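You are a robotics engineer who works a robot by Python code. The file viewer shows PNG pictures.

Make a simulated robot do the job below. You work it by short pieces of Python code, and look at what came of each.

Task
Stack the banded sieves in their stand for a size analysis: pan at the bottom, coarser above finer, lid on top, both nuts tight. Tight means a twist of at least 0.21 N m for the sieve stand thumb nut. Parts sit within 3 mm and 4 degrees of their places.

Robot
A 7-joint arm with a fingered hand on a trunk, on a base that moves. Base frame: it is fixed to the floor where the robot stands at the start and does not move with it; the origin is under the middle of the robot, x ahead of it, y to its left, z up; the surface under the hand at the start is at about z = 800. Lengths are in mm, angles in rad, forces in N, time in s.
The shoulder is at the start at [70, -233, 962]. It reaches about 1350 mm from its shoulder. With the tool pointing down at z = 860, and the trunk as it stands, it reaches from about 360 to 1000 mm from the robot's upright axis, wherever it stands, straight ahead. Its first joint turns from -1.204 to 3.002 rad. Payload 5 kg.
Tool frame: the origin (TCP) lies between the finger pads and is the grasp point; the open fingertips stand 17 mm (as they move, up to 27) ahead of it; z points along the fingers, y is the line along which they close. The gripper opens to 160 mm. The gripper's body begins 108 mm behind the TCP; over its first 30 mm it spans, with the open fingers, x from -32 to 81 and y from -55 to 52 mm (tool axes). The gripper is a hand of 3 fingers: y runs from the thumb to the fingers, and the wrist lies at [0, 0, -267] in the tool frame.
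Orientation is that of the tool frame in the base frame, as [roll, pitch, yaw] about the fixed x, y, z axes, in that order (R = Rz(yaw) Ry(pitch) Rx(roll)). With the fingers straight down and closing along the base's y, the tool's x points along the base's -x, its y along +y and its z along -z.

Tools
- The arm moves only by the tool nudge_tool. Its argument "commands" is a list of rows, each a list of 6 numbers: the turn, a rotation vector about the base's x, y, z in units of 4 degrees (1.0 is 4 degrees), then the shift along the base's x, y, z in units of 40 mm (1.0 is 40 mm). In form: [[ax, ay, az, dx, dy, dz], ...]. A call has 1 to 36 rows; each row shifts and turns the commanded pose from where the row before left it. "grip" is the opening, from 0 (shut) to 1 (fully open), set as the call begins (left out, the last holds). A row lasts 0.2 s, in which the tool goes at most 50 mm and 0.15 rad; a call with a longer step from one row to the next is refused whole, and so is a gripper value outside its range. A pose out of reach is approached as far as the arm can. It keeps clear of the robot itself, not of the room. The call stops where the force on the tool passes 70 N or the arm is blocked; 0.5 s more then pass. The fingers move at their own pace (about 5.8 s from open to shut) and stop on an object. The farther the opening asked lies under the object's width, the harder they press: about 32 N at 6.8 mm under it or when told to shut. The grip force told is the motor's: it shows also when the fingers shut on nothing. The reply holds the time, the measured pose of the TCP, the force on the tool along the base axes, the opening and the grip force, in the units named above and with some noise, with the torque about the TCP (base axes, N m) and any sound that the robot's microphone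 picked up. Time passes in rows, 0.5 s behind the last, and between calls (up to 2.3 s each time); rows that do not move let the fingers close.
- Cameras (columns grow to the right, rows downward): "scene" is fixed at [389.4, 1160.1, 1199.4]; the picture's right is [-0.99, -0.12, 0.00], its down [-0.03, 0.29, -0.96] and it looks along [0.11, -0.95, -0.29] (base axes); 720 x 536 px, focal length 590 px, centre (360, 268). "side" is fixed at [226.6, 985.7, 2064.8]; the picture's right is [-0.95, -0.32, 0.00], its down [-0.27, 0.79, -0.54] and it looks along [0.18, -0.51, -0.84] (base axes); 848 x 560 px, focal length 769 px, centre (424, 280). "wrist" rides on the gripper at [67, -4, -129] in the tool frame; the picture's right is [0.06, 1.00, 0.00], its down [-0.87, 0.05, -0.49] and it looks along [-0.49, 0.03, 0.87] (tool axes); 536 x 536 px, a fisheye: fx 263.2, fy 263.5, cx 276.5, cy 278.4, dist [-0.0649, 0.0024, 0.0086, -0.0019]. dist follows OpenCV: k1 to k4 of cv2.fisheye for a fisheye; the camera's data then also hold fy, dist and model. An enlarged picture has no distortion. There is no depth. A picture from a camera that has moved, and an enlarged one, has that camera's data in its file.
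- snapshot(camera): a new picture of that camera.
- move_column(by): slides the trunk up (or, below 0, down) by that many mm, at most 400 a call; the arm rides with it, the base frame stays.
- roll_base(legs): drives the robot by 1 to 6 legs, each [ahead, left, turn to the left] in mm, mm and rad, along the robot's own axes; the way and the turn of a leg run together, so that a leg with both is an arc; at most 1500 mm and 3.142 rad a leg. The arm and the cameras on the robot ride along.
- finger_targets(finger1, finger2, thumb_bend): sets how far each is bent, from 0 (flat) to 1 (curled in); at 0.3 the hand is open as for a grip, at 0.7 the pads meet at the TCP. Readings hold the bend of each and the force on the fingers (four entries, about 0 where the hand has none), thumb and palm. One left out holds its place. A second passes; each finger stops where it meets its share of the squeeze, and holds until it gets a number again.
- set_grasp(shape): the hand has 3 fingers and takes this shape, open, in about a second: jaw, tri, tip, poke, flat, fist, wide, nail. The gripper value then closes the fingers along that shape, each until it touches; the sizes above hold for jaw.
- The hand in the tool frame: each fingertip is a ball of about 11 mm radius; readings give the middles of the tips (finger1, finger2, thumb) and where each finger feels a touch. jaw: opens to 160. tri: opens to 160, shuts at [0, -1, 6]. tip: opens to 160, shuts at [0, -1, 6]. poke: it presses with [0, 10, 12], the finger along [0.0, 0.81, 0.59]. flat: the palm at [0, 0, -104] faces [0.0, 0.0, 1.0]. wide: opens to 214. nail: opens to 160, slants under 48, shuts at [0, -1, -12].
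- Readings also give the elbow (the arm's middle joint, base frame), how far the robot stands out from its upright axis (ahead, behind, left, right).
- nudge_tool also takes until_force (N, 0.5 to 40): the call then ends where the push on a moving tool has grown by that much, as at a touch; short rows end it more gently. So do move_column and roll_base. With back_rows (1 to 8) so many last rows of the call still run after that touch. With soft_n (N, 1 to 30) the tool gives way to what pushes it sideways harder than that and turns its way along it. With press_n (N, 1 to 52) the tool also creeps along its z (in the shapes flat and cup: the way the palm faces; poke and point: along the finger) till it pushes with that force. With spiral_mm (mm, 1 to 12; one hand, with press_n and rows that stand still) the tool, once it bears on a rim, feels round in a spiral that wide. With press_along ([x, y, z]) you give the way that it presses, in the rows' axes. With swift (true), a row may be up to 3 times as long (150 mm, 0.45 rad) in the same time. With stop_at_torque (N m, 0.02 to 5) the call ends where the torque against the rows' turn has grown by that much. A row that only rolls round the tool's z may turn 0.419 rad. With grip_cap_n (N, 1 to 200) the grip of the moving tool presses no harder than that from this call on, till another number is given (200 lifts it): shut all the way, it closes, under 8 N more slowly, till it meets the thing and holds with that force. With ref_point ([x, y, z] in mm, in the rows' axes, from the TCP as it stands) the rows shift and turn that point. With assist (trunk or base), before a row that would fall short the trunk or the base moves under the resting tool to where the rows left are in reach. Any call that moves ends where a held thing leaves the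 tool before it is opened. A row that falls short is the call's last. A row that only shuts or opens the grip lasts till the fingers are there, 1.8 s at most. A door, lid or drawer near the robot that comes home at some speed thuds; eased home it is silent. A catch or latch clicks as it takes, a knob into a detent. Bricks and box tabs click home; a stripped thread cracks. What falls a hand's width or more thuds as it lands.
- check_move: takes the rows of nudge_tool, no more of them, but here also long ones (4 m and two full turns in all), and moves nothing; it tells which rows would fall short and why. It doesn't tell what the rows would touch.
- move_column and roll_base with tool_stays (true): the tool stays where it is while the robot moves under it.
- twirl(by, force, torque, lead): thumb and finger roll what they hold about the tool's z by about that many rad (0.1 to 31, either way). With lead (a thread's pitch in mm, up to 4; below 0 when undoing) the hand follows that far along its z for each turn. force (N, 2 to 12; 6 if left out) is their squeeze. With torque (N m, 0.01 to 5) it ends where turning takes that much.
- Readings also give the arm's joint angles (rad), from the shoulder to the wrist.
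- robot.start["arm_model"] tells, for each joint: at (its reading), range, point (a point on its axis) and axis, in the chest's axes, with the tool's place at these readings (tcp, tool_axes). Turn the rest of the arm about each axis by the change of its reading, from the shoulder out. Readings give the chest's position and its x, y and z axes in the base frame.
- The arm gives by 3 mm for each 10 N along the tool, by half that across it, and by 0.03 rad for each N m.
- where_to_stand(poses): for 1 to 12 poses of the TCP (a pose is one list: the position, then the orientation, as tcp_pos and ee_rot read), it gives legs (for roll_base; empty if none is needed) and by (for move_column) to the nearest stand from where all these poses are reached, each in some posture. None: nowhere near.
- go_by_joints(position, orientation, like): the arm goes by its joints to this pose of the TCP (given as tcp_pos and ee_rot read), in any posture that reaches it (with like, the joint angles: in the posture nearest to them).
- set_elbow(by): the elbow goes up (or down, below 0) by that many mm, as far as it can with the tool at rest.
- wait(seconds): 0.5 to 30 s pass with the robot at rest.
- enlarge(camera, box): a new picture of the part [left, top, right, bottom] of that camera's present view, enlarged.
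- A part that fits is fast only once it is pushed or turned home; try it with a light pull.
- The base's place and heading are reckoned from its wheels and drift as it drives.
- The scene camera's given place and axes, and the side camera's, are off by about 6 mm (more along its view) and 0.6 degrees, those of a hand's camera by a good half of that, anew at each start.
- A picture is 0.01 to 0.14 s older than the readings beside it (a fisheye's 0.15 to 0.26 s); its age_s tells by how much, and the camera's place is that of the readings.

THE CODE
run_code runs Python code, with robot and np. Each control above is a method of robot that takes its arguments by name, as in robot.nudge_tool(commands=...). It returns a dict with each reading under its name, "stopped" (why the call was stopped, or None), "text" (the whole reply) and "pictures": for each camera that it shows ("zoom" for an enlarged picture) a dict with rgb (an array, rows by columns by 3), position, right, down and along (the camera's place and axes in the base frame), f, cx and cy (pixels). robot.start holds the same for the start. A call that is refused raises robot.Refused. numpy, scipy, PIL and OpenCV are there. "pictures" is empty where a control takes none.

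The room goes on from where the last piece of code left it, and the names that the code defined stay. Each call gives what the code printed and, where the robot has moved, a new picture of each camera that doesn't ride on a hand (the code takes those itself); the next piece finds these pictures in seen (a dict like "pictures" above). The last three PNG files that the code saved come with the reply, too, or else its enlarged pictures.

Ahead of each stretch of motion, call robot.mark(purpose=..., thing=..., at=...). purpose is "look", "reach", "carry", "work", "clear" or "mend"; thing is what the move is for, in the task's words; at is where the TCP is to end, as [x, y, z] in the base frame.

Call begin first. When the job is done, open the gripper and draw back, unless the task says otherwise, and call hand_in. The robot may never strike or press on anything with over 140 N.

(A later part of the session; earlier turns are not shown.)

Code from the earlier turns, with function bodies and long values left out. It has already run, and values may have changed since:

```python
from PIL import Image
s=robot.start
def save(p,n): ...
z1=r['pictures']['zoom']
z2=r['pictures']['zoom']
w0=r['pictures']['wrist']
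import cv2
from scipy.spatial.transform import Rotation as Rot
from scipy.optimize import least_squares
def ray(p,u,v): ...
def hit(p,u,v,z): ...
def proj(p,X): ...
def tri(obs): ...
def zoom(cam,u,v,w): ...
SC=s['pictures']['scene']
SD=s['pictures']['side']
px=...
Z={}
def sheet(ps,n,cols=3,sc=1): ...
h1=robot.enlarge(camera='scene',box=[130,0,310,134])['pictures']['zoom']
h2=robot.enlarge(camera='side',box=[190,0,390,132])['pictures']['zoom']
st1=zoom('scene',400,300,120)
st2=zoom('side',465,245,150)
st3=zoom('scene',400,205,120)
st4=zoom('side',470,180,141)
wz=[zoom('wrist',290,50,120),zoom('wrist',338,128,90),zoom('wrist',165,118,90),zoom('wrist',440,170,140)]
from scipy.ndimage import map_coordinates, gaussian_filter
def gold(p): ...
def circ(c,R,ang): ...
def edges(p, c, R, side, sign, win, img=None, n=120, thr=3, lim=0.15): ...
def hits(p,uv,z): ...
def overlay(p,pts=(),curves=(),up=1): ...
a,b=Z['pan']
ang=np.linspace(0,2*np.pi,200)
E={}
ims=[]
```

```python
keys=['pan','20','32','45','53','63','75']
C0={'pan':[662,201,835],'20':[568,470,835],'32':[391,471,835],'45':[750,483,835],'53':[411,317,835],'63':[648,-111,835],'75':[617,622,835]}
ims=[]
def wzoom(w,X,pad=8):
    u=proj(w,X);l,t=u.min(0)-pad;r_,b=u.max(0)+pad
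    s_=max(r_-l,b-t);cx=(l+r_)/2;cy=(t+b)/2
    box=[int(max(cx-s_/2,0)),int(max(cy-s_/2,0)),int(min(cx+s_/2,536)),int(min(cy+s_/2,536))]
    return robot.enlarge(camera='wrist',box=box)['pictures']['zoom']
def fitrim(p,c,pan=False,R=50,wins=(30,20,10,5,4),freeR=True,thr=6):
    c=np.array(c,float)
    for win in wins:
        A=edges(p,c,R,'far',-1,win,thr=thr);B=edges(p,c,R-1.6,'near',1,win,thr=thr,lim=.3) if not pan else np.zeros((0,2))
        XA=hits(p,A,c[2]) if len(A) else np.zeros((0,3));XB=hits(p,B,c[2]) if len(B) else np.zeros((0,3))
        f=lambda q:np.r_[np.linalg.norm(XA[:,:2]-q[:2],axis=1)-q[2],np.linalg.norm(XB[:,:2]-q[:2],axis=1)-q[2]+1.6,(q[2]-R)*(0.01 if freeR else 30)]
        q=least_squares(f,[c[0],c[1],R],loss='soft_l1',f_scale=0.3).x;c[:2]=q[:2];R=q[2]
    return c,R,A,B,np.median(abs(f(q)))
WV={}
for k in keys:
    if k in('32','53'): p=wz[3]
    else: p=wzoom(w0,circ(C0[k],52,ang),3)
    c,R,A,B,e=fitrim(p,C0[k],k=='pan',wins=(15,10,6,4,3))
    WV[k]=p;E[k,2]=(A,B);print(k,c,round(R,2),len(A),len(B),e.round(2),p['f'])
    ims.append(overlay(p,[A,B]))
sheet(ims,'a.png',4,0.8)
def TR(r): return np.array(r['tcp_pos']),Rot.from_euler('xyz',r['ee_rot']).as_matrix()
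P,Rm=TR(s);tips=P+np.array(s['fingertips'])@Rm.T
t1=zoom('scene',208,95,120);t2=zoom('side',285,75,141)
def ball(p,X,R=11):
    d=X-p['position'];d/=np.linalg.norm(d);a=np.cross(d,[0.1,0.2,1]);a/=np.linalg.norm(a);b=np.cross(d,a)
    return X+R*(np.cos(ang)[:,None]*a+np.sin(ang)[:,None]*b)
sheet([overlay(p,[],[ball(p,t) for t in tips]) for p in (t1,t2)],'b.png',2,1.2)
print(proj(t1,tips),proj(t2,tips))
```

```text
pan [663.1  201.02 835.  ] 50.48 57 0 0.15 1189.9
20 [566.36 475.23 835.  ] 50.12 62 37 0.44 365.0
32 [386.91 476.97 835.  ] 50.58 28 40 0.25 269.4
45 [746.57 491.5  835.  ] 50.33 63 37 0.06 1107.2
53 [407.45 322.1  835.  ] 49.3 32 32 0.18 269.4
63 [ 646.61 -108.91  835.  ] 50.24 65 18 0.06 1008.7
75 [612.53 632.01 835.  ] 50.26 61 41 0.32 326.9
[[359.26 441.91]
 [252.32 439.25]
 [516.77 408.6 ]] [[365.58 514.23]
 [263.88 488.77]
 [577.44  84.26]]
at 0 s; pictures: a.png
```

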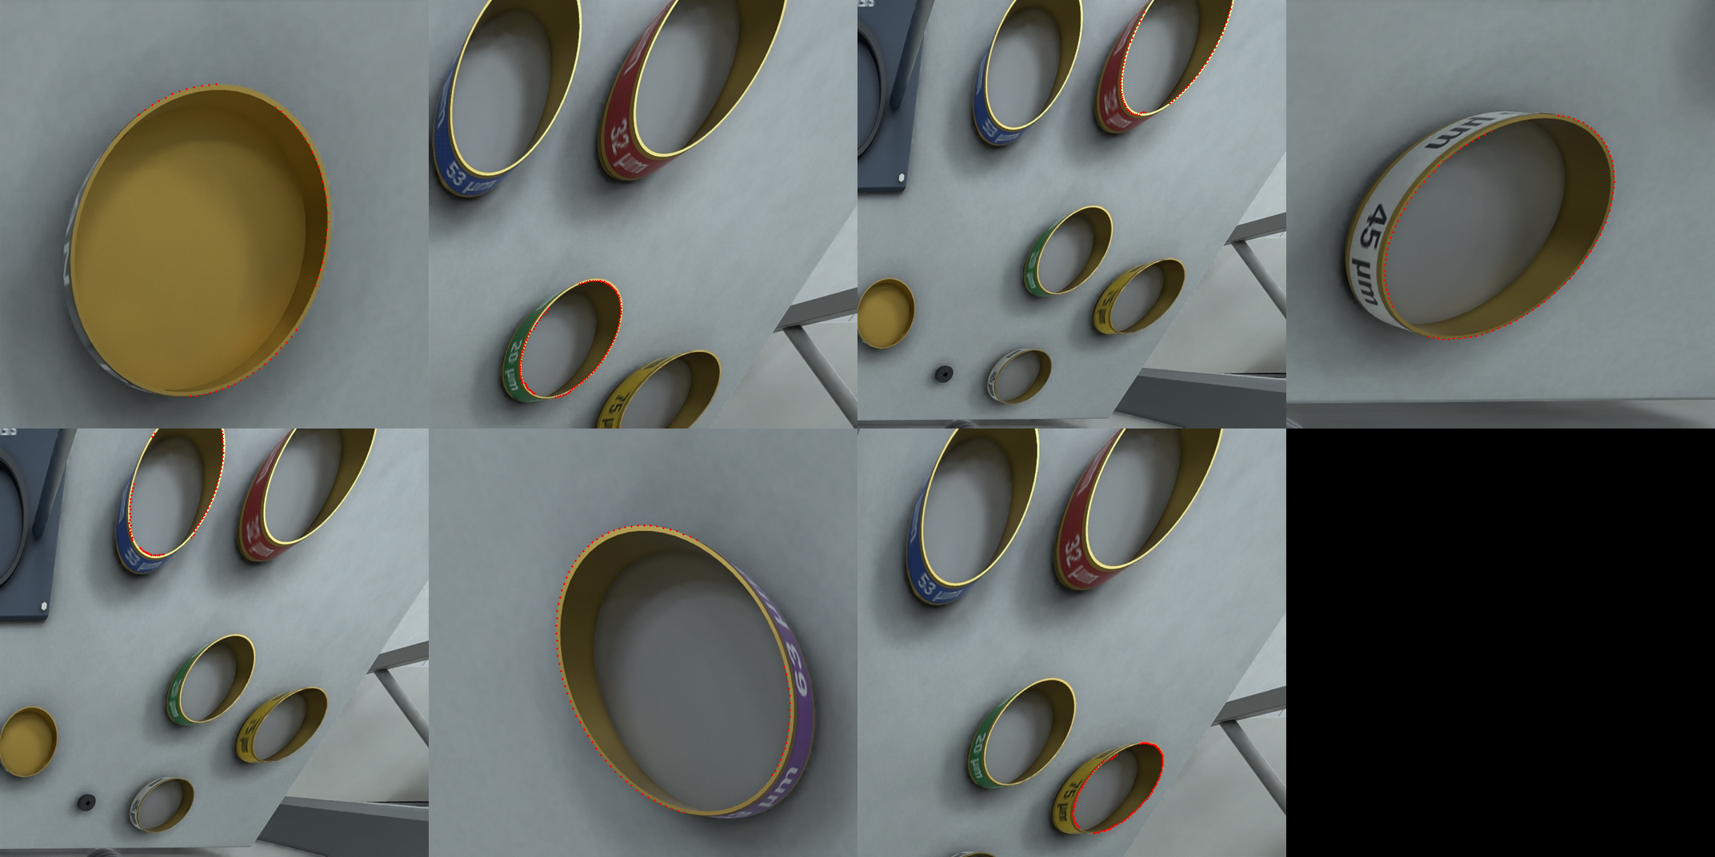

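View /workdir/runs/start0/b.png

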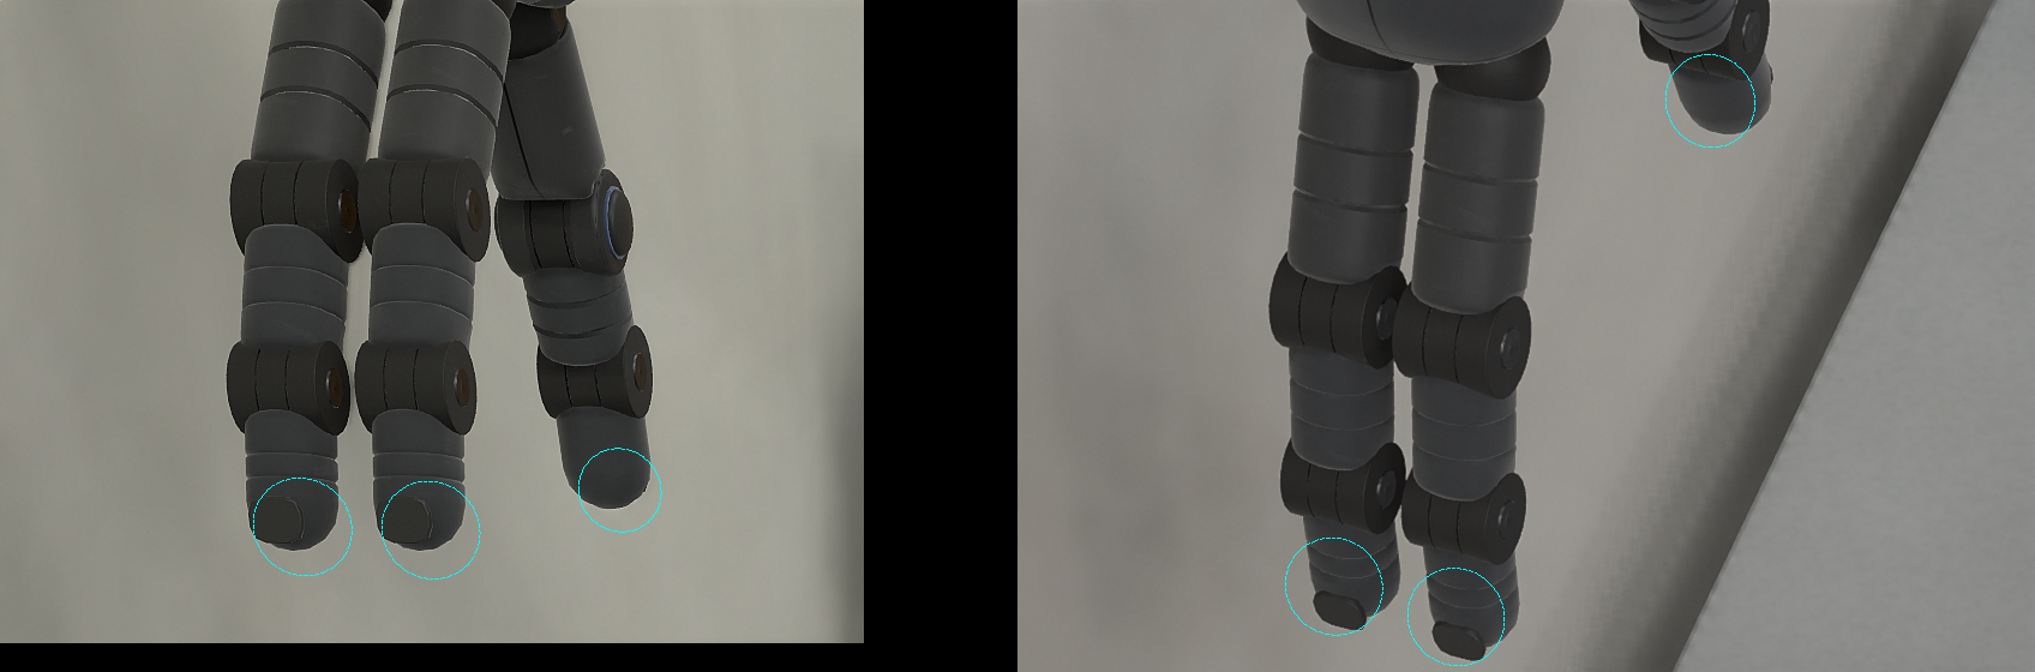

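```python
def corr(p,d,wrist=False):
    # d: rotvec(3, in camera axes), shift(3, camera axes)
    M=np.stack([p['right'],p['down'],p['along']],1)
    U,_,Vt=np.linalg.svd(M);M=U@Vt
    M2=M@Rot.from_rotvec(d[:3]).as_matrix()
    q=dict(p);q['right'],q['down'],q['along']=M2.T;q['position']=np.array(p['position'])+M@d[3:6]
    return q
tipobs=[(0,t1,tips,np.array([[419.5,505],[293,504],[608,467]])/1.2),(1,t2,tips,(np.array([[1473,610],[1353,580],[1726,88]])-[1017.6,0])/1.2)]
PT={'b1':[(0,st1,131,378),(1,st2,1039-848,412),(2,wz[3],591.5-536,758.5-536)],
    'b2':[(0,st1,581,382),(1,st2,1408-848,493.5)],
    'b3':[(0,st1,540,192.5),(1,st2,1507-848,110.5)],
    'b4':[(0,st1,152,189),(1,st2,1158-848,39),(2,w0,242,50.5)],
    'pA':[(0,st3,356,704-560),(1,st4,1330-848,626-560)],
    'pB':[(0,st3,366,778-560),(1,st4,1228-848,963-560)],
    'n1':[(0,Z['63'][0],(1352.5-1008)/.7,(653.5-375.2)/.7),(1,Z['n1'][1],1273-848,832.5-560)]}
X0={k:tri([o[1:] for o in v])[0] for k,v in PT.items()}
rimobs=[(j,(Z[k]+(WV[k],))[j],k,)+E[k,j] for k in keys for j in range(3)]
def unpack(x):
    cams=x[:18].reshape(3,6);zr,R,wl=x[18:21];C={k:np.r_[x[21+2*i:23+2*i],zr] for i,k in enumerate(keys)}
    X={k:x[35+3*i:38+3*i] for i,k in enumerate(PT)}
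    return cams,zr,R,wl,C,X
def rimres(p,c,R,A):
    if len(A)==0: return np.zeros(0)
    H=hits(p,A,c[2]);a=np.arctan2(H[:,1]-c[1],H[:,0]-c[0]);u=proj(p,circ(c,R,a));t=proj(p,circ(c,R,a+1e-3))-u;t/=np.linalg.norm(t,axis=1)[:,None]
    return (A-u)[:,0]*t[:,1]-(A-u)[:,1]*t[:,0]
extra=[]
def res(x):
    cams,zr,R,wl,C,X=unpack(x);r=[]
    for j in range(3):
        sc=0.55 if j==2 else 1
        r+=[cams[j,:3]/(0.007*sc),cams[j,3:]/(np.array([4,4,7])*sc)]
    for j,p,k,A,B in rimobs:
        q=corr(p,cams[j]);r+=[rimres(q,C[k],R,A)/3,rimres(q,C[k],R-wl,B)/3]
    for j,p,T,uv in tipobs: r.append((proj(corr(p,cams[j]),T)-uv).ravel()/3)
    for k,v in PT.items():
        for j,p,u,w in v: r.append((proj(corr(p,cams[j]),X[k])[0]-[u,w])/1)
    zb=np.array([X[k][2] for k in('b1','b2','b3','b4')]);r.append((zb-zb.mean())/.2);r.append([(X['pA'][2]-X['pB'][2])/.2])
    r.append(((X['pA']+X['pB'])/2-sum(X[k] for k in('b1','b2','b3','b4'))/4)[:2]/.2)
    for f in extra: r.append(f(cams,zr,R,wl,C,X))
    return np.concatenate(r)
x0=np.r_[np.zeros(18),835,50,1.6,np.concatenate([C0[k][:2] for k in keys]),np.concatenate(list(X0.values()))]
def BA(x0):
    global cams,zr,RR,wl,C,X
    so=least_squares(res,x0,loss='soft_l1',x_scale='jac')
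    cams,zr,RR,wl,C,X=unpack(so.x)
    sd=np.sqrt(np.diag(np.linalg.inv(so.jac.T@so.jac)))
    print('cost',so.cost);print(np.degrees(cams[:,:3]),cams[:,3:]);print(zr,RR,wl,sd[18:23])
    for k in C:print(k,C[k])
    for k in X:print(k,X[k])
    print('mid',(X['pA']+X['pB'])/2,np.linalg.norm(X['pA']-X['pB']),np.degrees(np.arctan2(*(X['pB']-X['pA'])[[1,0]])))
    return so.x
xb=BA(x0)
for j,p,T,uv in tipobs: print(proj(corr(p,cams[j]),T)-uv)
```

```text
cost 106.43009432864346
[[-0.19  0.03  0.35]
 [-0.21 -0.15  0.02]
 [ 0.05 -0.15 -0.01]] [[-1.02  2.29  6.45]
 [-0.12 -1.66 -5.01]
 [ 1.54  1.05  5.84]]
832.3533141799312 49.99251779239273 1.8140385063274616 [1.58 0.24 0.15 0.72 1.  ]
pan [666.38 202.01 832.35]
20 [570.46 473.61 832.35]
32 [393.19 475.96 832.35]
45 [750.39 489.41 832.35]
53 [412.9  321.15 832.35]
63 [ 649.94 -107.59  832.35]
75 [616.88 629.08 832.35]
b1 [501.07 197.56 810.96]
b2 [369.39 188.05 810.97]
b3 [381.66  16.01 810.99]
b4 [513.3   25.6  811.02]
pA [ 446.09   39.03 1022.91]
pB [ 436.38  174.61 1022.94]
n1 [575.35  46.54 818.19]
mid [ 441.24  106.82 1022.93] 135.93294711902197 94.09877389443128
[[-0.81  0.57]
 [-3.17 -0.58]
 [ 0.81 -0.14]]
[[ 1.1  -0.85]
 [-0.22 -1.18]
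 [ 0.66  4.24]]
at 0 s; pictures: none, as the robot has not moved
```

```python
def cc(p,j): return corr(p,cams[j])
def zat(p,u,v,c,R,near=True):
    # height where the ray meets cylinder
    o,d=ray(p,u,v);oo=o[:2]-c[:2];a=d[:2]@d[:2];b=oo@d[:2];cq=oo@oo-R*R;D=max(b*b-a*cq,0)
    t=(-b-(1 if near else -1)*np.sqrt(D))/a;return (o+t*d)[2]
p=cc(Z['75'][0],0);c=C['75']
def up(im,box,k):
    return np.asarray(Image.fromarray(np.asarray(im).astype('uint8')).crop(box).resize(((box[2]-box[0])*k,(box[3]-box[1])*k),Image.BICUBIC))
def upp(p,box,k):
    q={a:b for a,b in p.items() if a!='_g'};q['rgb']=up(p['rgb'],box,k);q['f']=p['f']*k;q['cx']=(p['cx']-box[0])*k;q['cy']=(p['cy']-box[1])*k
    if 'fy' in p:q['fy']=p['fy']*k
    return q
q=upp(p,(40,150,400,536),3)
a2=np.linspace(0,2*np.pi,500)
save({'rgb':overlay(q,[],[circ(c,50,a2),circ(c-[0,0,27],50,a2),circ(c-[0,0,33],46,a2)])},'a.png')
S0=(X['pA']+X['pB'])/2
p=cc(st1,0);q=upp(p,(80,150,640,450),3)
o=overlay(q,[],[circ([*S0[:2],815],52.5,a2),circ([*S0[:2],815],47.5,a2),circ([*S0[:2],809],52.5,a2)])
save({'rgb':o},'b.png')
print('post base z',zat(p,356,370,X['pB'],8),'ring top',zat(p,300,316,S0,52.5),'ring bot',zat(p,300,340,S0,52.5))
print('ring radii',[np.linalg.norm(hit(cc(st2,1),u-848,v,815)[:2]-S0[:2]) for u,v in[(1131,255),(1146,255),(1411,255),(1427,255)]])
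print('shoulder',zat(cc(st3,0),365,864-560,X['pB'],4),zat(cc(st3,0),365,870-560,X['pB'],8))
la,lb=cc(Z['lid'][0],0),cc(Z['lid'][1],1)
print('holes',tri([(la,(704-504)/.7,(975-750.4)/.7),(lb,315,942.5-560)]),tri([(la,(788-504)/.7,(912.5-750.4)/.7),(lb,525,722.5-560)]))
print('knob',tri([(la,(749-504)/.7,(903-750.4)/.7),(lb,428,789-560)]))
sheet([upp(la,(240,180,500,380),3),upp(cc(Z['n2'][0],0),(270,200,450,350),4)],'c.png',2)
```

```text
post base z 809.9344750779271 ring top 816.9543643733589 ring bot 809.1839858941242
ring radii [np.float64(53.12671106292823), np.float64(47.75733514695768), np.float64(47.16295354710462), np.float64(52.888113800022985)]
shoulder 999.2814731134564 998.3741563811551
holes (array([ 432.29, -100.02,  813.37]), [0.26, 0.26]) (array([ 388.19, -228.85,  813.37]), [0.14, 0.14])
knob (array([ 410.06, -163.57,  836.32]), [0.03, 0.03])
at 0 s; pictures: a.png, b.png, c.png
```

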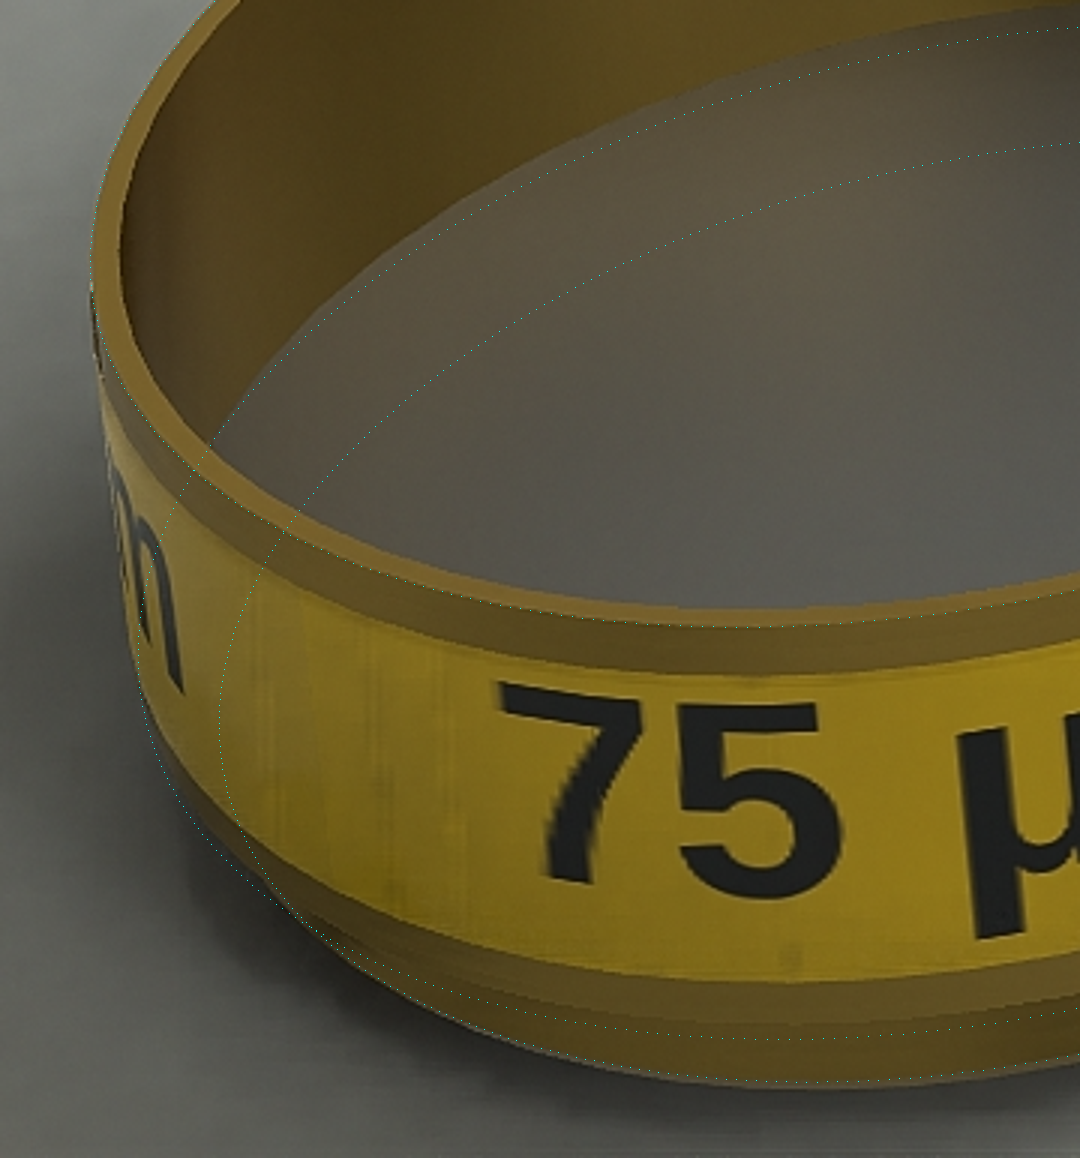

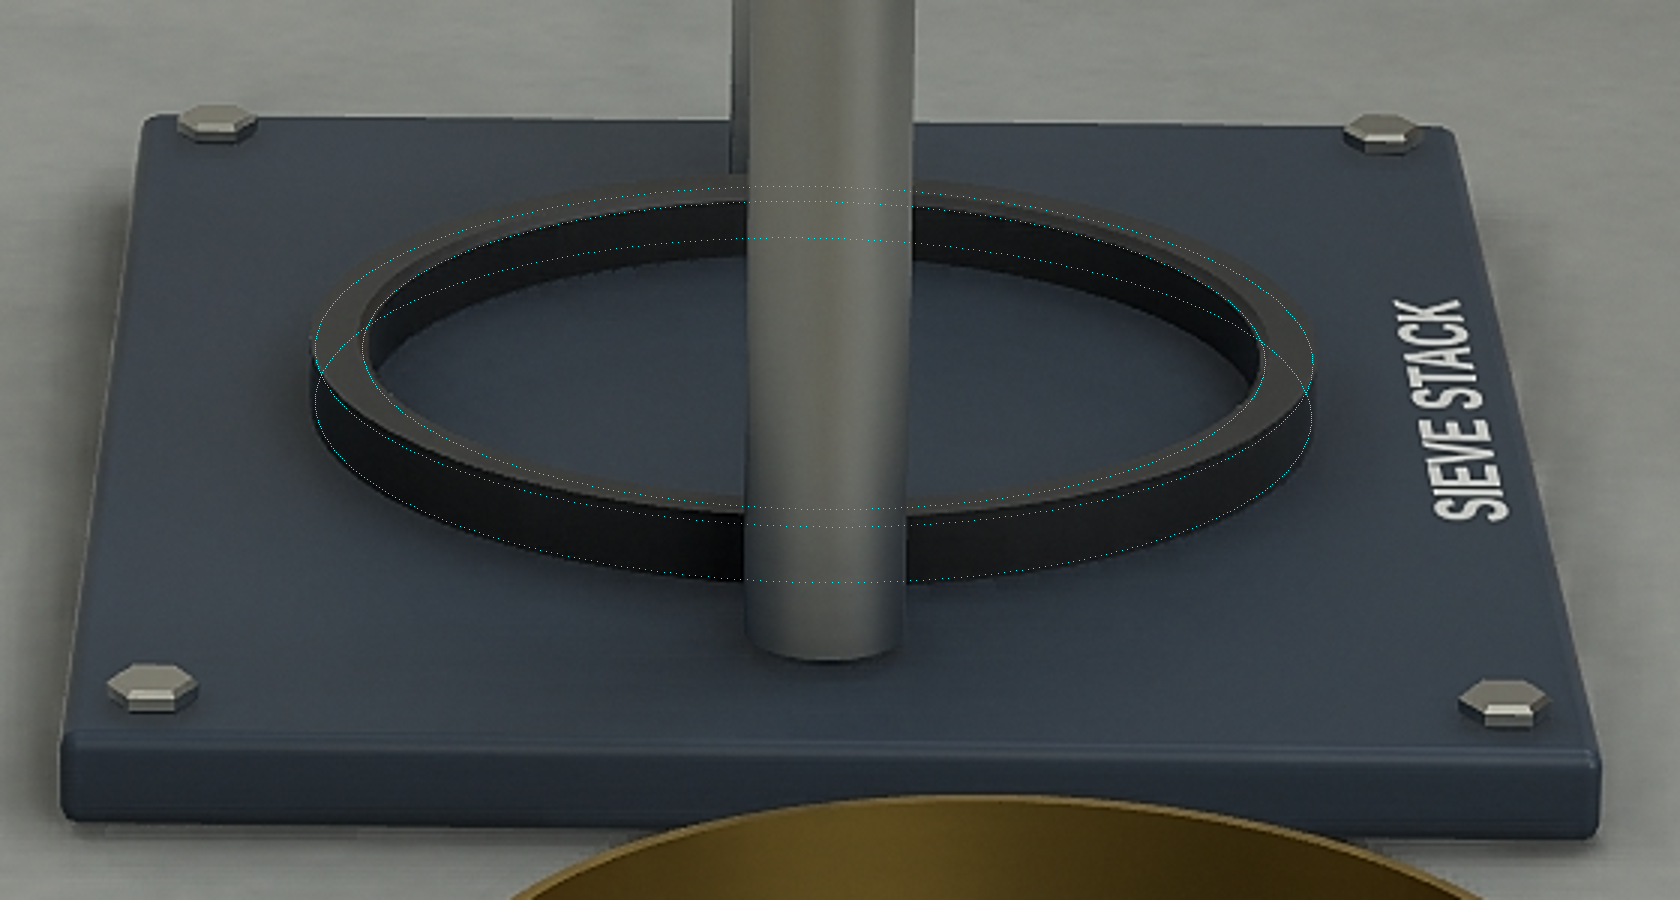

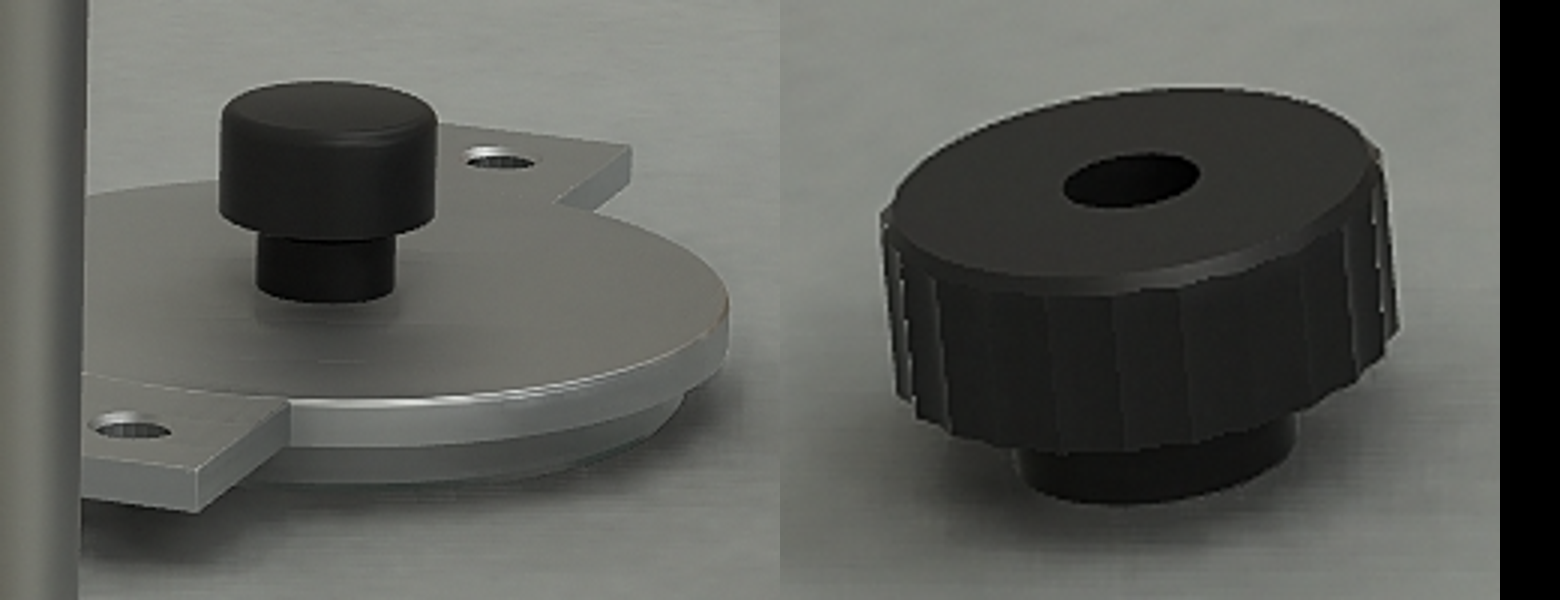

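```python
R0=Rot.from_euler('xyz',[np.pi,0,np.pi])
def ori(psi): return Rot.from_euler('z',psi,degrees=True)*R0
def rows_from(P,Rs):
    out=[]
    for i in range(1,len(P)):
        out.append(list(np.r_[np.degrees((Rs[i]*Rs[i-1].inv()).as_rotvec())/4,(np.array(P[i])-np.array(P[i-1]))/40]))
    return [[float(v) for v in r] for r in out]
last=s
def chk(wps):
    P=[last['tcp_pos']]+[w[:3] for w in wps];Rs=[Rot.from_euler('xyz',last['ee_rot'])]+[ori(w[3]) for w in wps]
    return robot.check_move(commands=rows_from(P,Rs))
for psi in(-56,60):
    r=chk([[666,202,900,psi],[666,202,830,psi],[666,202,1080,psi],[441,107,1080,psi],[441,107,840,psi]])
    print(psi,r['text'])
    for k in keys[1:]:
        r=chk([[441,107,1080,psi],[*C[k][:2],950,psi],[*C[k][:2],830,psi]]);print(' ',k,r['text'])
print(r.keys())
print(robot.snapshot(camera='scene').keys())
```

```text
-56 would fall short: row 5 (row 5: joint 5, 7 at its end (1 is at the shoulder); short by 79.0 mm and 0.0 rad; another posture of the arm reaches the last pose; with assist the robot looks for a place from which the rows are in reach)
fingertips at the last pose, as now bent (base frame): [[506.0, 171.0, 834.0], [523.0, 146.0, 834.0], [364.0, 57.0, 836.0]]
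  20 would fall short: row 2, 3 (row 2: the arm would meet the robot's body; short by 101.0 mm and 0.0 rad; no clear posture reaches the last pose from here; it does with the base 71.0 mm ahead and 71.0 to the left; it does with the tool turned by [0.209, 0.14, 0.0] rad about the base axes; with assist the robot looks for a place from which the rows are in reach)
fingertips at the last pose, as now bent (base frame): [[636.0, 538.0, 824.0], [653.0, 513.0, 824.0], [493.0, 423.0, 826.0]]
  32 would fall short: row 2, 3 (row 2: the arm would meet the robot's body; short by 85.0 mm and 0.0 rad; no clear posture reaches the last pose from here; it does with the base -71.0 mm ahead and 71.0 to the left; it does with the tool turned by [0.209, 0.14, 0.0] rad about the base axes; with assist the robot looks for a place from which the rows are in reach)
fingertips at the last pose, as now bent (base frame): [[459.0, 540.0, 824.0], [475.0, 515.0, 824.0], [316.0, 426.0, 826.0]]
  45 would fall short: row 2, 3 (row 2: the arm would meet the robot's body; short by 185.0 mm and 0.0 rad; no clear posture reaches the last pose from here; it does with the base 71.0 mm ahead and 71.0 to the left and the trunk moved by 150.0; it does with the tool turned by [0.436, 0.297, 0.0] rad about the base axes; with assist the robot looks for a place from which the rows are in reach)
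fingertips at the last pose, as now bent (base frame): [[816.0, 553.0, 824.0], [833.0, 529.0, 824.0], [673.0, 439.0, 826.0]]
  53 would fall short: row 3 (row 3: joint 5, 7 at its end (1 is at the shoulder); short by 110.0 mm and 0.0 rad; the last pose is in reach with the trunk moved by -100.0 mm; with assist the robot looks for a place from which the rows are in reach)
fingertips at the last pose, as now bent (base frame): [[478.0, 385.0, 824.0], [495.0, 360.0, 824.0], [336.0, 271.0, 826.0]]
  63 every row is in reach
fingertips at the last pose, as now bent (base frame): [[715.0, -44.0, 824.0], [732.0, -68.0, 824.0], [573.0, -158.0, 826.0]]
  75 would fall short: row 2, 3 (row 2: the arm would meet the robot's body; short by 270.0 mm and 0.0 rad; no clear posture reaches the last pose from here; it does with the base 0.0 mm ahead and 200.0 to the left and the trunk moved by 150.0; with assist the robot looks for a place from which the rows are in reach)
fingertips at the last pose, as now bent (base frame): [[682.0, 693.0, 824.0], [699.0, 668.0, 824.0], [540.0, 579.0, 826.0]]
60 every row is in reach
fingertips at the last pose, as now bent (base frame): [[355.0, 140.0, 834.0], [370.0, 166.0, 834.0], [520.0, 62.0, 836.0]]
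  20 would fall short: row 2, 3 (row 2: the arm would meet the robot's body; short by 122.0 mm and 0.0 rad; no clear posture reaches the last pose from here; it does with the base 71.0 mm ahead and 71.0 to the left; it does with the tool turned by [0.122, 0.227, 0.0] rad about the base axes; with assist the robot looks for a place from which the rows are in reach)
fingertips at the last pose, as now bent (base frame): [[484.0, 507.0, 824.0], [499.0, 533.0, 824.0], [649.0, 429.0, 826.0]]
  32 would fall short: row 2, 3 (row 2: the arm would meet the robot's body; short by 97.0 mm and 0.0 rad; no clear posture reaches the last pose from here; it does with the base 0.0 mm ahead and 100.0 to the left; it does with the tool turned by [0.122, 0.227, 0.0] rad about the base axes; with assist the robot looks for a place from which the rows are in reach)
fingertips at the last pose, as now bent (base frame): [[307.0, 509.0, 824.0], [322.0, 535.0, 824.0], [472.0, 431.0, 826.0]]
  45 would fall short: row 2, 3 (row 2: the arm would meet the robot's body; short by 207.0 mm and 0.0 rad; no clear posture reaches the last pose from here; it does with the base 71.0 mm ahead and 71.0 to the left and the trunk moved by 150.0; it does with the tool turned by [0.506, 0.14, 0.0] rad about the base axes; with assist the robot looks for a place from which the rows are in reach)
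fingertips at the last pose, as now bent (base frame): [[664.0, 523.0, 824.0], [679.0, 549.0, 824.0], [829.0, 445.0, 826.0]]
  53 every row is in reach
fingertips at the last pose, as now bent (base frame): [[327.0, 354.0, 824.0], [342.0, 380.0, 824.0], [492.0, 276.0, 826.0]]
  63 every row is in reach
fingertips at the last pose, as now bent (base frame): [[564.0, -74.0, 824.0], [579.0, -48.0, 824.0], [729.0, -152.0, 826.0]]
  75 would fall short: row 2, 3 (row 2: the arm would meet the robot's body; short by 290.0 mm and 0.0 rad; no clear posture reaches the last pose from here; it does with the base 0.0 mm ahead and 200.0 to the left and the trunk moved by 150.0; with assist the robot looks for a place from which the rows are in reach)
fingertips at the last pose, as now bent (base frame): [[531.0, 662.0, 824.0], [546.0, 688.0, 824.0], [696.0, 584.0, 826.0]]
dict_keys(['stopped', 'text', 'would fall short', 'fingertips at the last pose, as now bent (base frame)', 'pictures'])
dict_keys(['stopped', 'text', 'taken', 'pictures'])
at 0 s; pictures: scene, side
```

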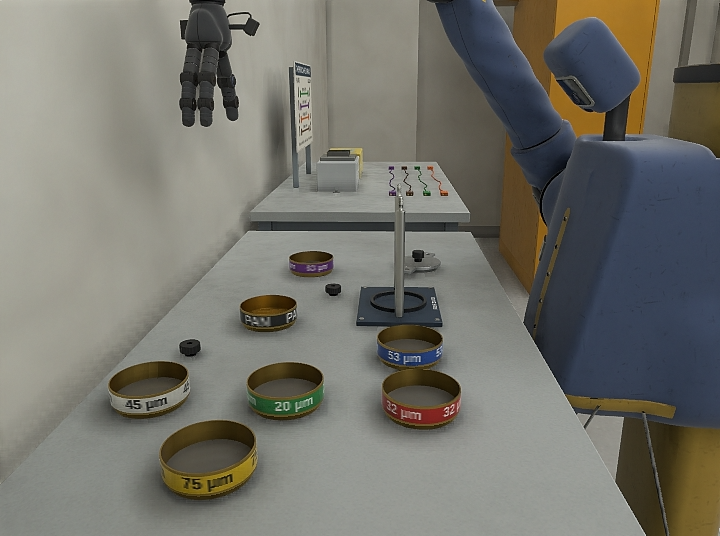

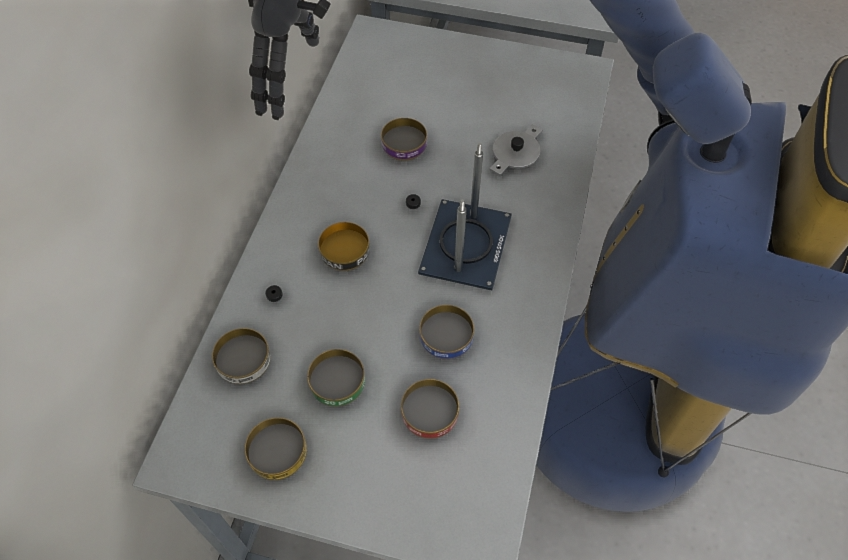

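```python
def pose(x,y,z,psi): return [float(v) for v in [x,y,z,*ori(psi).as_euler('xyz')]]
for psi in (60,-56,124):
    ps=[pose(*C[k][:2],830,psi) for k in keys]+[pose(441,107,840,psi),pose(441,107,1080,psi),pose(410,-164,835,psi),pose(754,347,820,psi)]
    print(psi,robot.where_to_stand(poses=ps)['text'])
AM=s['arm_model']
at=np.array(AM['at']);rng=np.array(AM['range']);pt=np.array(AM['point']);ax=np.array(AM['axis']);ax/=np.linalg.norm(ax,axis=1)[:,None]
def fk(q):
    R=np.eye(3);t=np.zeros(3);pts=[];axs=[]
    for i in range(7):
        pts.append(R@pt[i]+t);axs.append(R@ax[i])
        Ri=Rot.from_rotvec(ax[i]*(q[i]-at[i])).as_matrix();t=t+R@(pt[i]-Ri@pt[i]);R=R@Ri
    return R@np.array(AM['tcp'])+t,R@np.array(AM['tool_axes']).T,np.array(pts),np.array(axs)
print(fk(at))
print('table edge',[hit(cc(SD,1),u,v,799) for u,v in[(613,60),(519,555),(137,485),(358,15)]])
```

```text
60 legs: [[-75.0, 300.0, 0.0]]
by: 0.0
-56 legs: [[-75.0, 300.0, 0.0]]
by: 0.0
124 legs: [[-75.0, 300.0, 0.0]]
by: 0.0
(array([763.1, 106.4, 200. ]), array([[-1.  ,  0.  ,  0.01],
       [ 0.  ,  1.  , -0.  ],
       [-0.01, -0.  , -1.  ]]), array([[  66.1, -144.5,    0.9],
       [  66.1, -232.5,    1. ],
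       [ 150.1, -201. ,  143.6],
       [ 368.1, -103.3,  458.1],
       [ 693.8,  169.5,  486.9],
       [ 761.2,  106.8,  466.7],
       [ 761.6,  106.7,  411.7]]), array([[ 0.  , -1.  ,  0.  ],
       [ 0.86, -0.  , -0.51],
       [ 0.5 ,  0.19,  0.85],
       [-0.64,  0.74,  0.21],
       [ 0.15, -0.15,  0.98],
       [ 0.68,  0.73,  0.  ],
       [ 0.01, -0.  , -1.  ]]))
table edge [array([ 267.63, -526.87,  799.  ]), array([181.21, 659.7 , 799.  ]), array([817.29, 757.2 , 799.  ]), array([ 909.32, -483.66,  799.  ])]
at 0 s; pictures: scene, side
```

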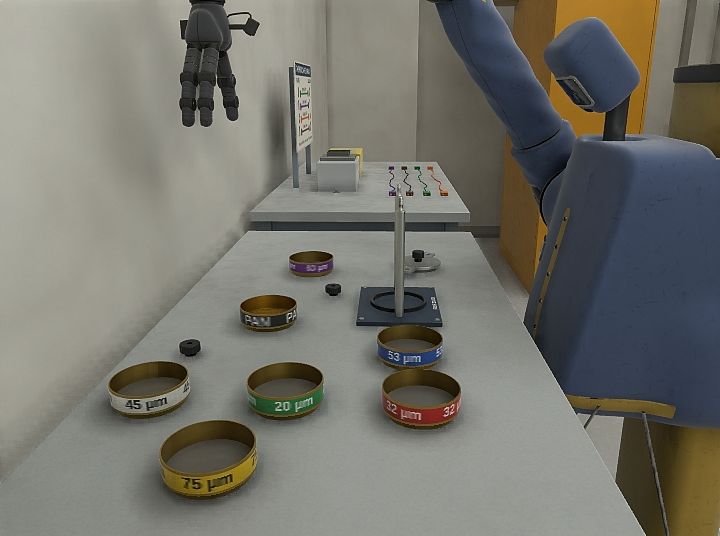

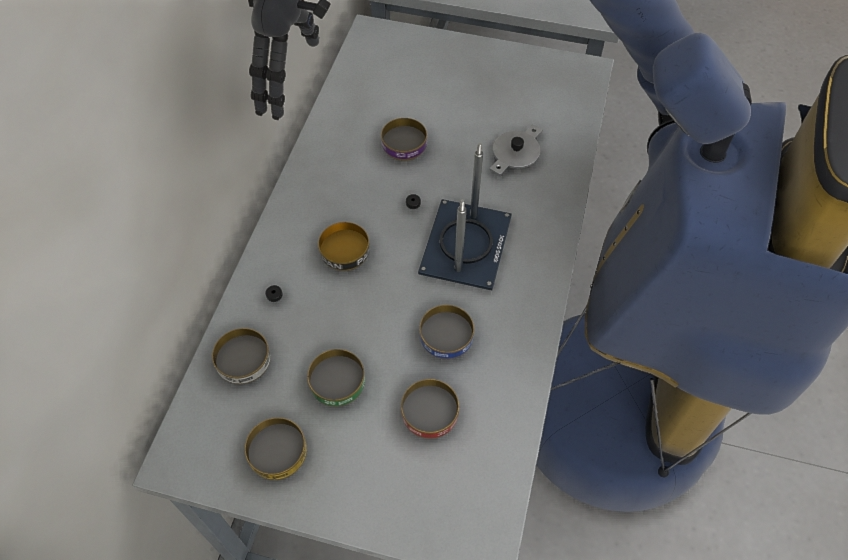

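```python
def short(r): return r['text'].split('\n')[0][:150]
for sh in ([-75,300],[-75,370],[-60,420]):
    sh4=np.r_[sh,0,0];print('SHIFT',sh)
    for psi in (60,124):
        for i,k in enumerate(keys):
            c=C[k][:2]
            w=np.array([[441,107,1080,psi],[*c,1000,psi],[*c,830,psi],[*c,1000,psi],[441,107,1080,psi],[441,107,840+26*i,psi]])-sh4
            print(' ',psi,k,short(chk(w)))
    for psi in (0,60,94):
        w=np.array([[441,107,1080,60],[410,-164,1000,psi-23],[410,-164,835,psi-23],[410,-164,1000,psi-23],[441,107,1080,psi],[441,107,1020,psi],[754,347,1000,psi],[754,347,820,psi],[436,175,1060,psi]])-sh4
        print('  lid',psi,short(chk(w)))
```

```text
SHIFT [-75, 300]
  60 pan every row is in reach
  60 20 every row is in reach
  60 32 every row is in reach
  60 45 every row is in reach
  60 53 every row is in reach
  60 63 every row is in reach
  60 75 would fall short: row 2 (row 2: the arm would meet the robot's body; short by 21.0 mm and 0.0 rad; another posture of the arm reaches the last pose; w
  124 pan every row is in reach
  124 20 every row is in reach
  124 32 every row is in reach
  124 45 every row is in reach
  124 53 every row is in reach
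  124 63 every row is in reach
  124 75 would fall short: row 2 (row 2: the arm would meet the robot's body; short by 23.0 mm and 0.0 rad; another posture of the arm reaches the last pose; w
  lid 0 would fall short: row 2, 3, 4, 5 (row 2: joint 1, 5 at its end (1 is at the shoulder); short by 152.0 mm and 0.785 rad; another posture of the arm rea
  lid 60 would fall short: row 2, 3, 4, 5 (row 2: joint 1, 5 at its end (1 is at the shoulder); short by 153.0 mm and 0.227 rad; another posture of the arm rea
  lid 94 would fall short: row 2, 3, 4, 5 (row 2: joint 1, 5 at its end (1 is at the shoulder); short by 153.0 mm and 0.105 rad; another posture of the arm rea
SHIFT [-75, 370]
  60 pan every row is in reach
  60 20 every row is in reach
  60 32 every row is in reach
  60 45 every row is in reach
  60 53 every row is in reach
  60 63 every row is in reach
  60 75 every row is in reach
  124 pan every row is in reach
  124 20 every row is in reach
  124 32 every row is in reach
  124 45 every row is in reach
  124 53 every row is in reach
  124 63 every row is in reach
  124 75 every row is in reach
  lid 0 would fall short: row 2, 3, 4, 5 (row 2: joint 1, 5 at its end (1 is at the shoulder); short by 246.0 mm and 1.239 rad; another posture of the arm rea
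  lid 60 would fall short: row 2, 3, 4, 5 (row 2: joint 1, 5 at its end (1 is at the shoulder); short by 245.0 mm and 0.349 rad; another posture of the arm rea
  lid 94 would fall short: row 2, 3, 4, 5 (row 2: joint 1, 5 at its end (1 is at the shoulder); short by 245.0 mm and 0.157 rad; another posture of the arm rea
SHIFT [-60, 420]
  60 pan would fall short: row 1, 5 (row 1: joint 1, 5 at its end (1 is at the shoulder); short by 30.0 mm and 0.07 rad; another posture of the arm reaches the
  60 20 would fall short: row 1, 5 (row 1: joint 1, 5 at its end (1 is at the shoulder); short by 30.0 mm and 0.07 rad; another posture of the arm reaches the
  60 32 would fall short: row 1, 5 (row 1: joint 1, 5 at its end (1 is at the shoulder); short by 30.0 mm and 0.07 rad; another posture of the arm reaches the
  60 45 would fall short: row 1, 5 (row 1: joint 1, 5 at its end (1 is at the shoulder); short by 30.0 mm and 0.07 rad; another posture of the arm reaches the
  60 53 would fall short: row 1, 5 (row 1: joint 1, 5 at its end (1 is at the shoulder); short by 30.0 mm and 0.07 rad; another posture of the arm reaches the
  60 63 would fall short: row 1, 2, 3, 4, 5 (row 1: joint 1, 5 at its end (1 is at the shoulder); short by 30.0 mm and 0.07 rad; another posture of the arm re
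  60 75 would fall short: row 1, 5 (row 1: joint 1, 5 at its end (1 is at the shoulder); short by 30.0 mm and 0.07 rad; another posture of the arm reaches the
  124 pan would fall short: row 1, 5 (row 1: joint 1, 5 at its end (1 is at the shoulder); short by 34.0 mm and 0.14 rad; another posture of the arm reaches the
  124 20 would fall short: row 1, 5 (row 1: joint 1, 5 at its end (1 is at the shoulder); short by 34.0 mm and 0.14 rad; another posture of the arm reaches the
  124 32 would fall short: row 1, 5 (row 1: joint 1, 5 at its end (1 is at the shoulder); short by 34.0 mm and 0.14 rad; another posture of the arm reaches the
  124 45 would fall short: row 1, 5 (row 1: joint 1, 5 at its end (1 is at the shoulder); short by 34.0 mm and 0.14 rad; another posture of the arm reaches the
  124 53 would fall short: row 1, 5 (row 1: joint 1, 5 at its end (1 is at the shoulder); short by 34.0 mm and 0.14 rad; another posture of the arm reaches the
  124 63 would fall short: row 1, 2, 3, 4, 5 (row 1: joint 1, 5 at its end (1 is at the shoulder); short by 34.0 mm and 0.14 rad; another posture of the arm re
  124 75 would fall short: row 1, 5 (row 1: joint 1, 5 at its end (1 is at the shoulder); short by 34.0 mm and 0.14 rad; another posture of the arm reaches the
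  lid 0 would fall short: row 1, 2, 3, 4, 5, 6 (row 1: joint 1, 5 at its end (1 is at the shoulder); short by 30.0 mm and 0.07 rad; another posture of the arm
  lid 60 would fall short: row 1, 2, 3, 4, 5 (row 1: joint 1, 5 at its end (1 is at the shoulder); short by 30.0 mm and 0.07 rad; another posture of the arm re
  lid 94 would fall short: row 1, 2, 3, 4, 5 (row 1: joint 1, 5 at its end (1 is at the shoulder); short by 30.0 mm and 0.07 rad; another posture of the arm re
at 0 s; pictures: scene, side
```

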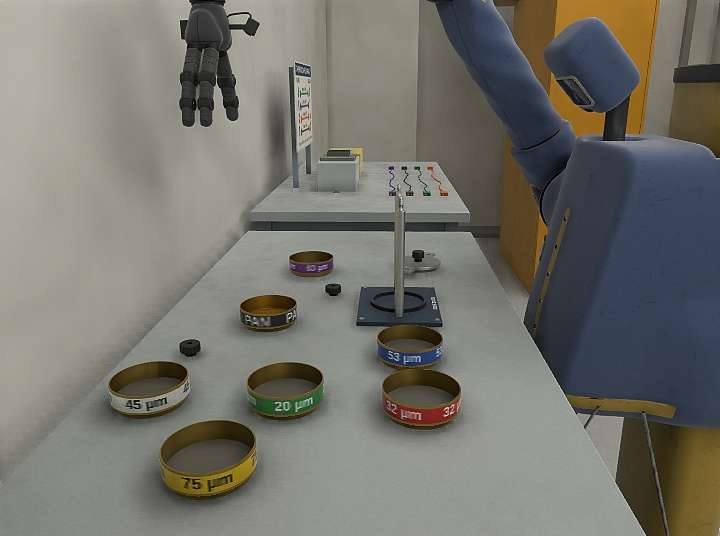

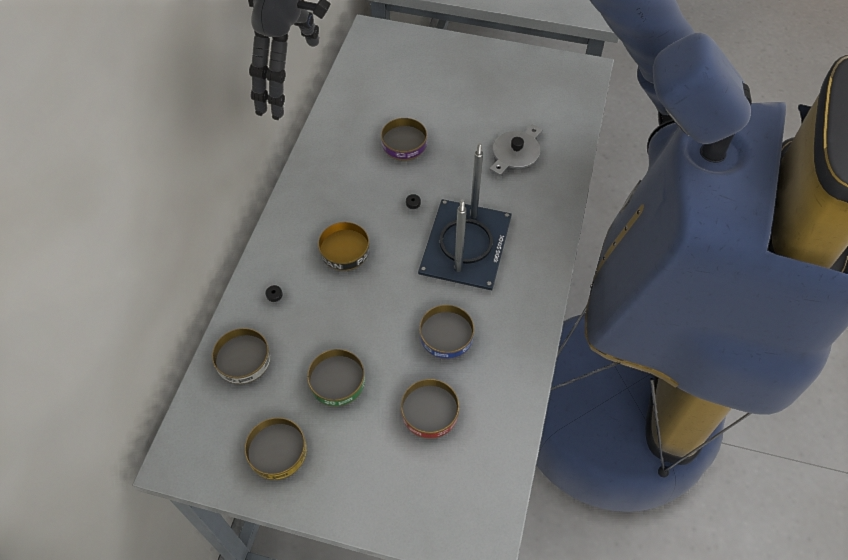

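```python
import re,time
def ok(r):
    t=r['text']
    if t.startswith('every'): return '.'
    m=re.search(r'short by ([\d.]+)',t);j=re.search(r'joint ([\d, ]+) at',t)
    return (('j'+j.group(1).replace(' ','')) if j else ('B' if 'body' in t else '?'))+':'+(m.group(1)[:-2] if m else '')
def scan(sh,psi=60):
    sh4=np.r_[sh,0];o=[]
    for i,k in [(0,'pan'),(2,'32'),(3,'45'),(5,'63'),(6,'75')]:
        c=C[k][:2]
        w=np.array([[666,202,900,psi],[441,107,1080,psi],[*c,950,psi],[*c,830,psi],[*c,950,psi],[441,107,1080,psi],[441,107,840+26*i,psi]])-sh4
        o.append(k+' '+ok(chk(w)))
    w=np.array([[666,202,900,psi],[441,107,1080,60],[410,-164,1000,psi],[410,-164,835,psi],[410,-164,1000,psi],[441,107,1080,psi+23],[441,107,1020,psi+23],[754,347,950,psi],[754,347,820,psi],[436,175,1060,psi]])-sh4
    o.append('lid '+ok(chk(w)));print(sh,o)
t=time.time()
for z in (0,150,300):
    for x in (-75,-160):
        for y in (260,330):
            scan([x,y,z])
print(time.time()-t)
```

```text
[-75, 260, 0] ['pan .', '32 .', '45 .', '63 .', '75 B:42', 'lid j1,5:104']
[-75, 330, 0] ['pan .', '32 .', '45 .', '63 .', '75 .', 'lid j1,5:197']
[-160, 260, 0] ['pan .', '32 .', '45 B:40', '63 .', '75 B:77', 'lid .']
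[-160, 330, 0] ['pan .', '32 .', '45 .', '63 .', '75 B:8', 'lid j1,3,5:81']
[-75, 260, 150] ['pan .', '32 .', '45 .', '63 .', '75 .', 'lid .']
[-75, 330, 150] ['pan .', '32 .', '45 .', '63 .', '75 .', 'lid j1,3,5:63']
[-160, 260, 150] ['pan .', '32 .', '45 .', '63 .', '75 B:30', 'lid .']
[-160, 330, 150] ['pan .', '32 .', '45 .', '63 .', '75 .', 'lid j3,5:11']
[-75, 260, 300] ['pan .', '32 .', '45 .', '63 .', '75 .', 'lid .']
[-75, 330, 300] ['pan .', '32 .', '45 .', '63 .', '75 .', 'lid j3,5:21']
[-160, 260, 300] ['pan .', '32 .', '45 .', '63 .', '75 B:5', 'lid .']
[-160, 330, 300] ['pan .', '32 .', '45 .', '63 .', '75 .', 'lid .']
36.49631476402283
at 0 s; pictures: scene, side
```

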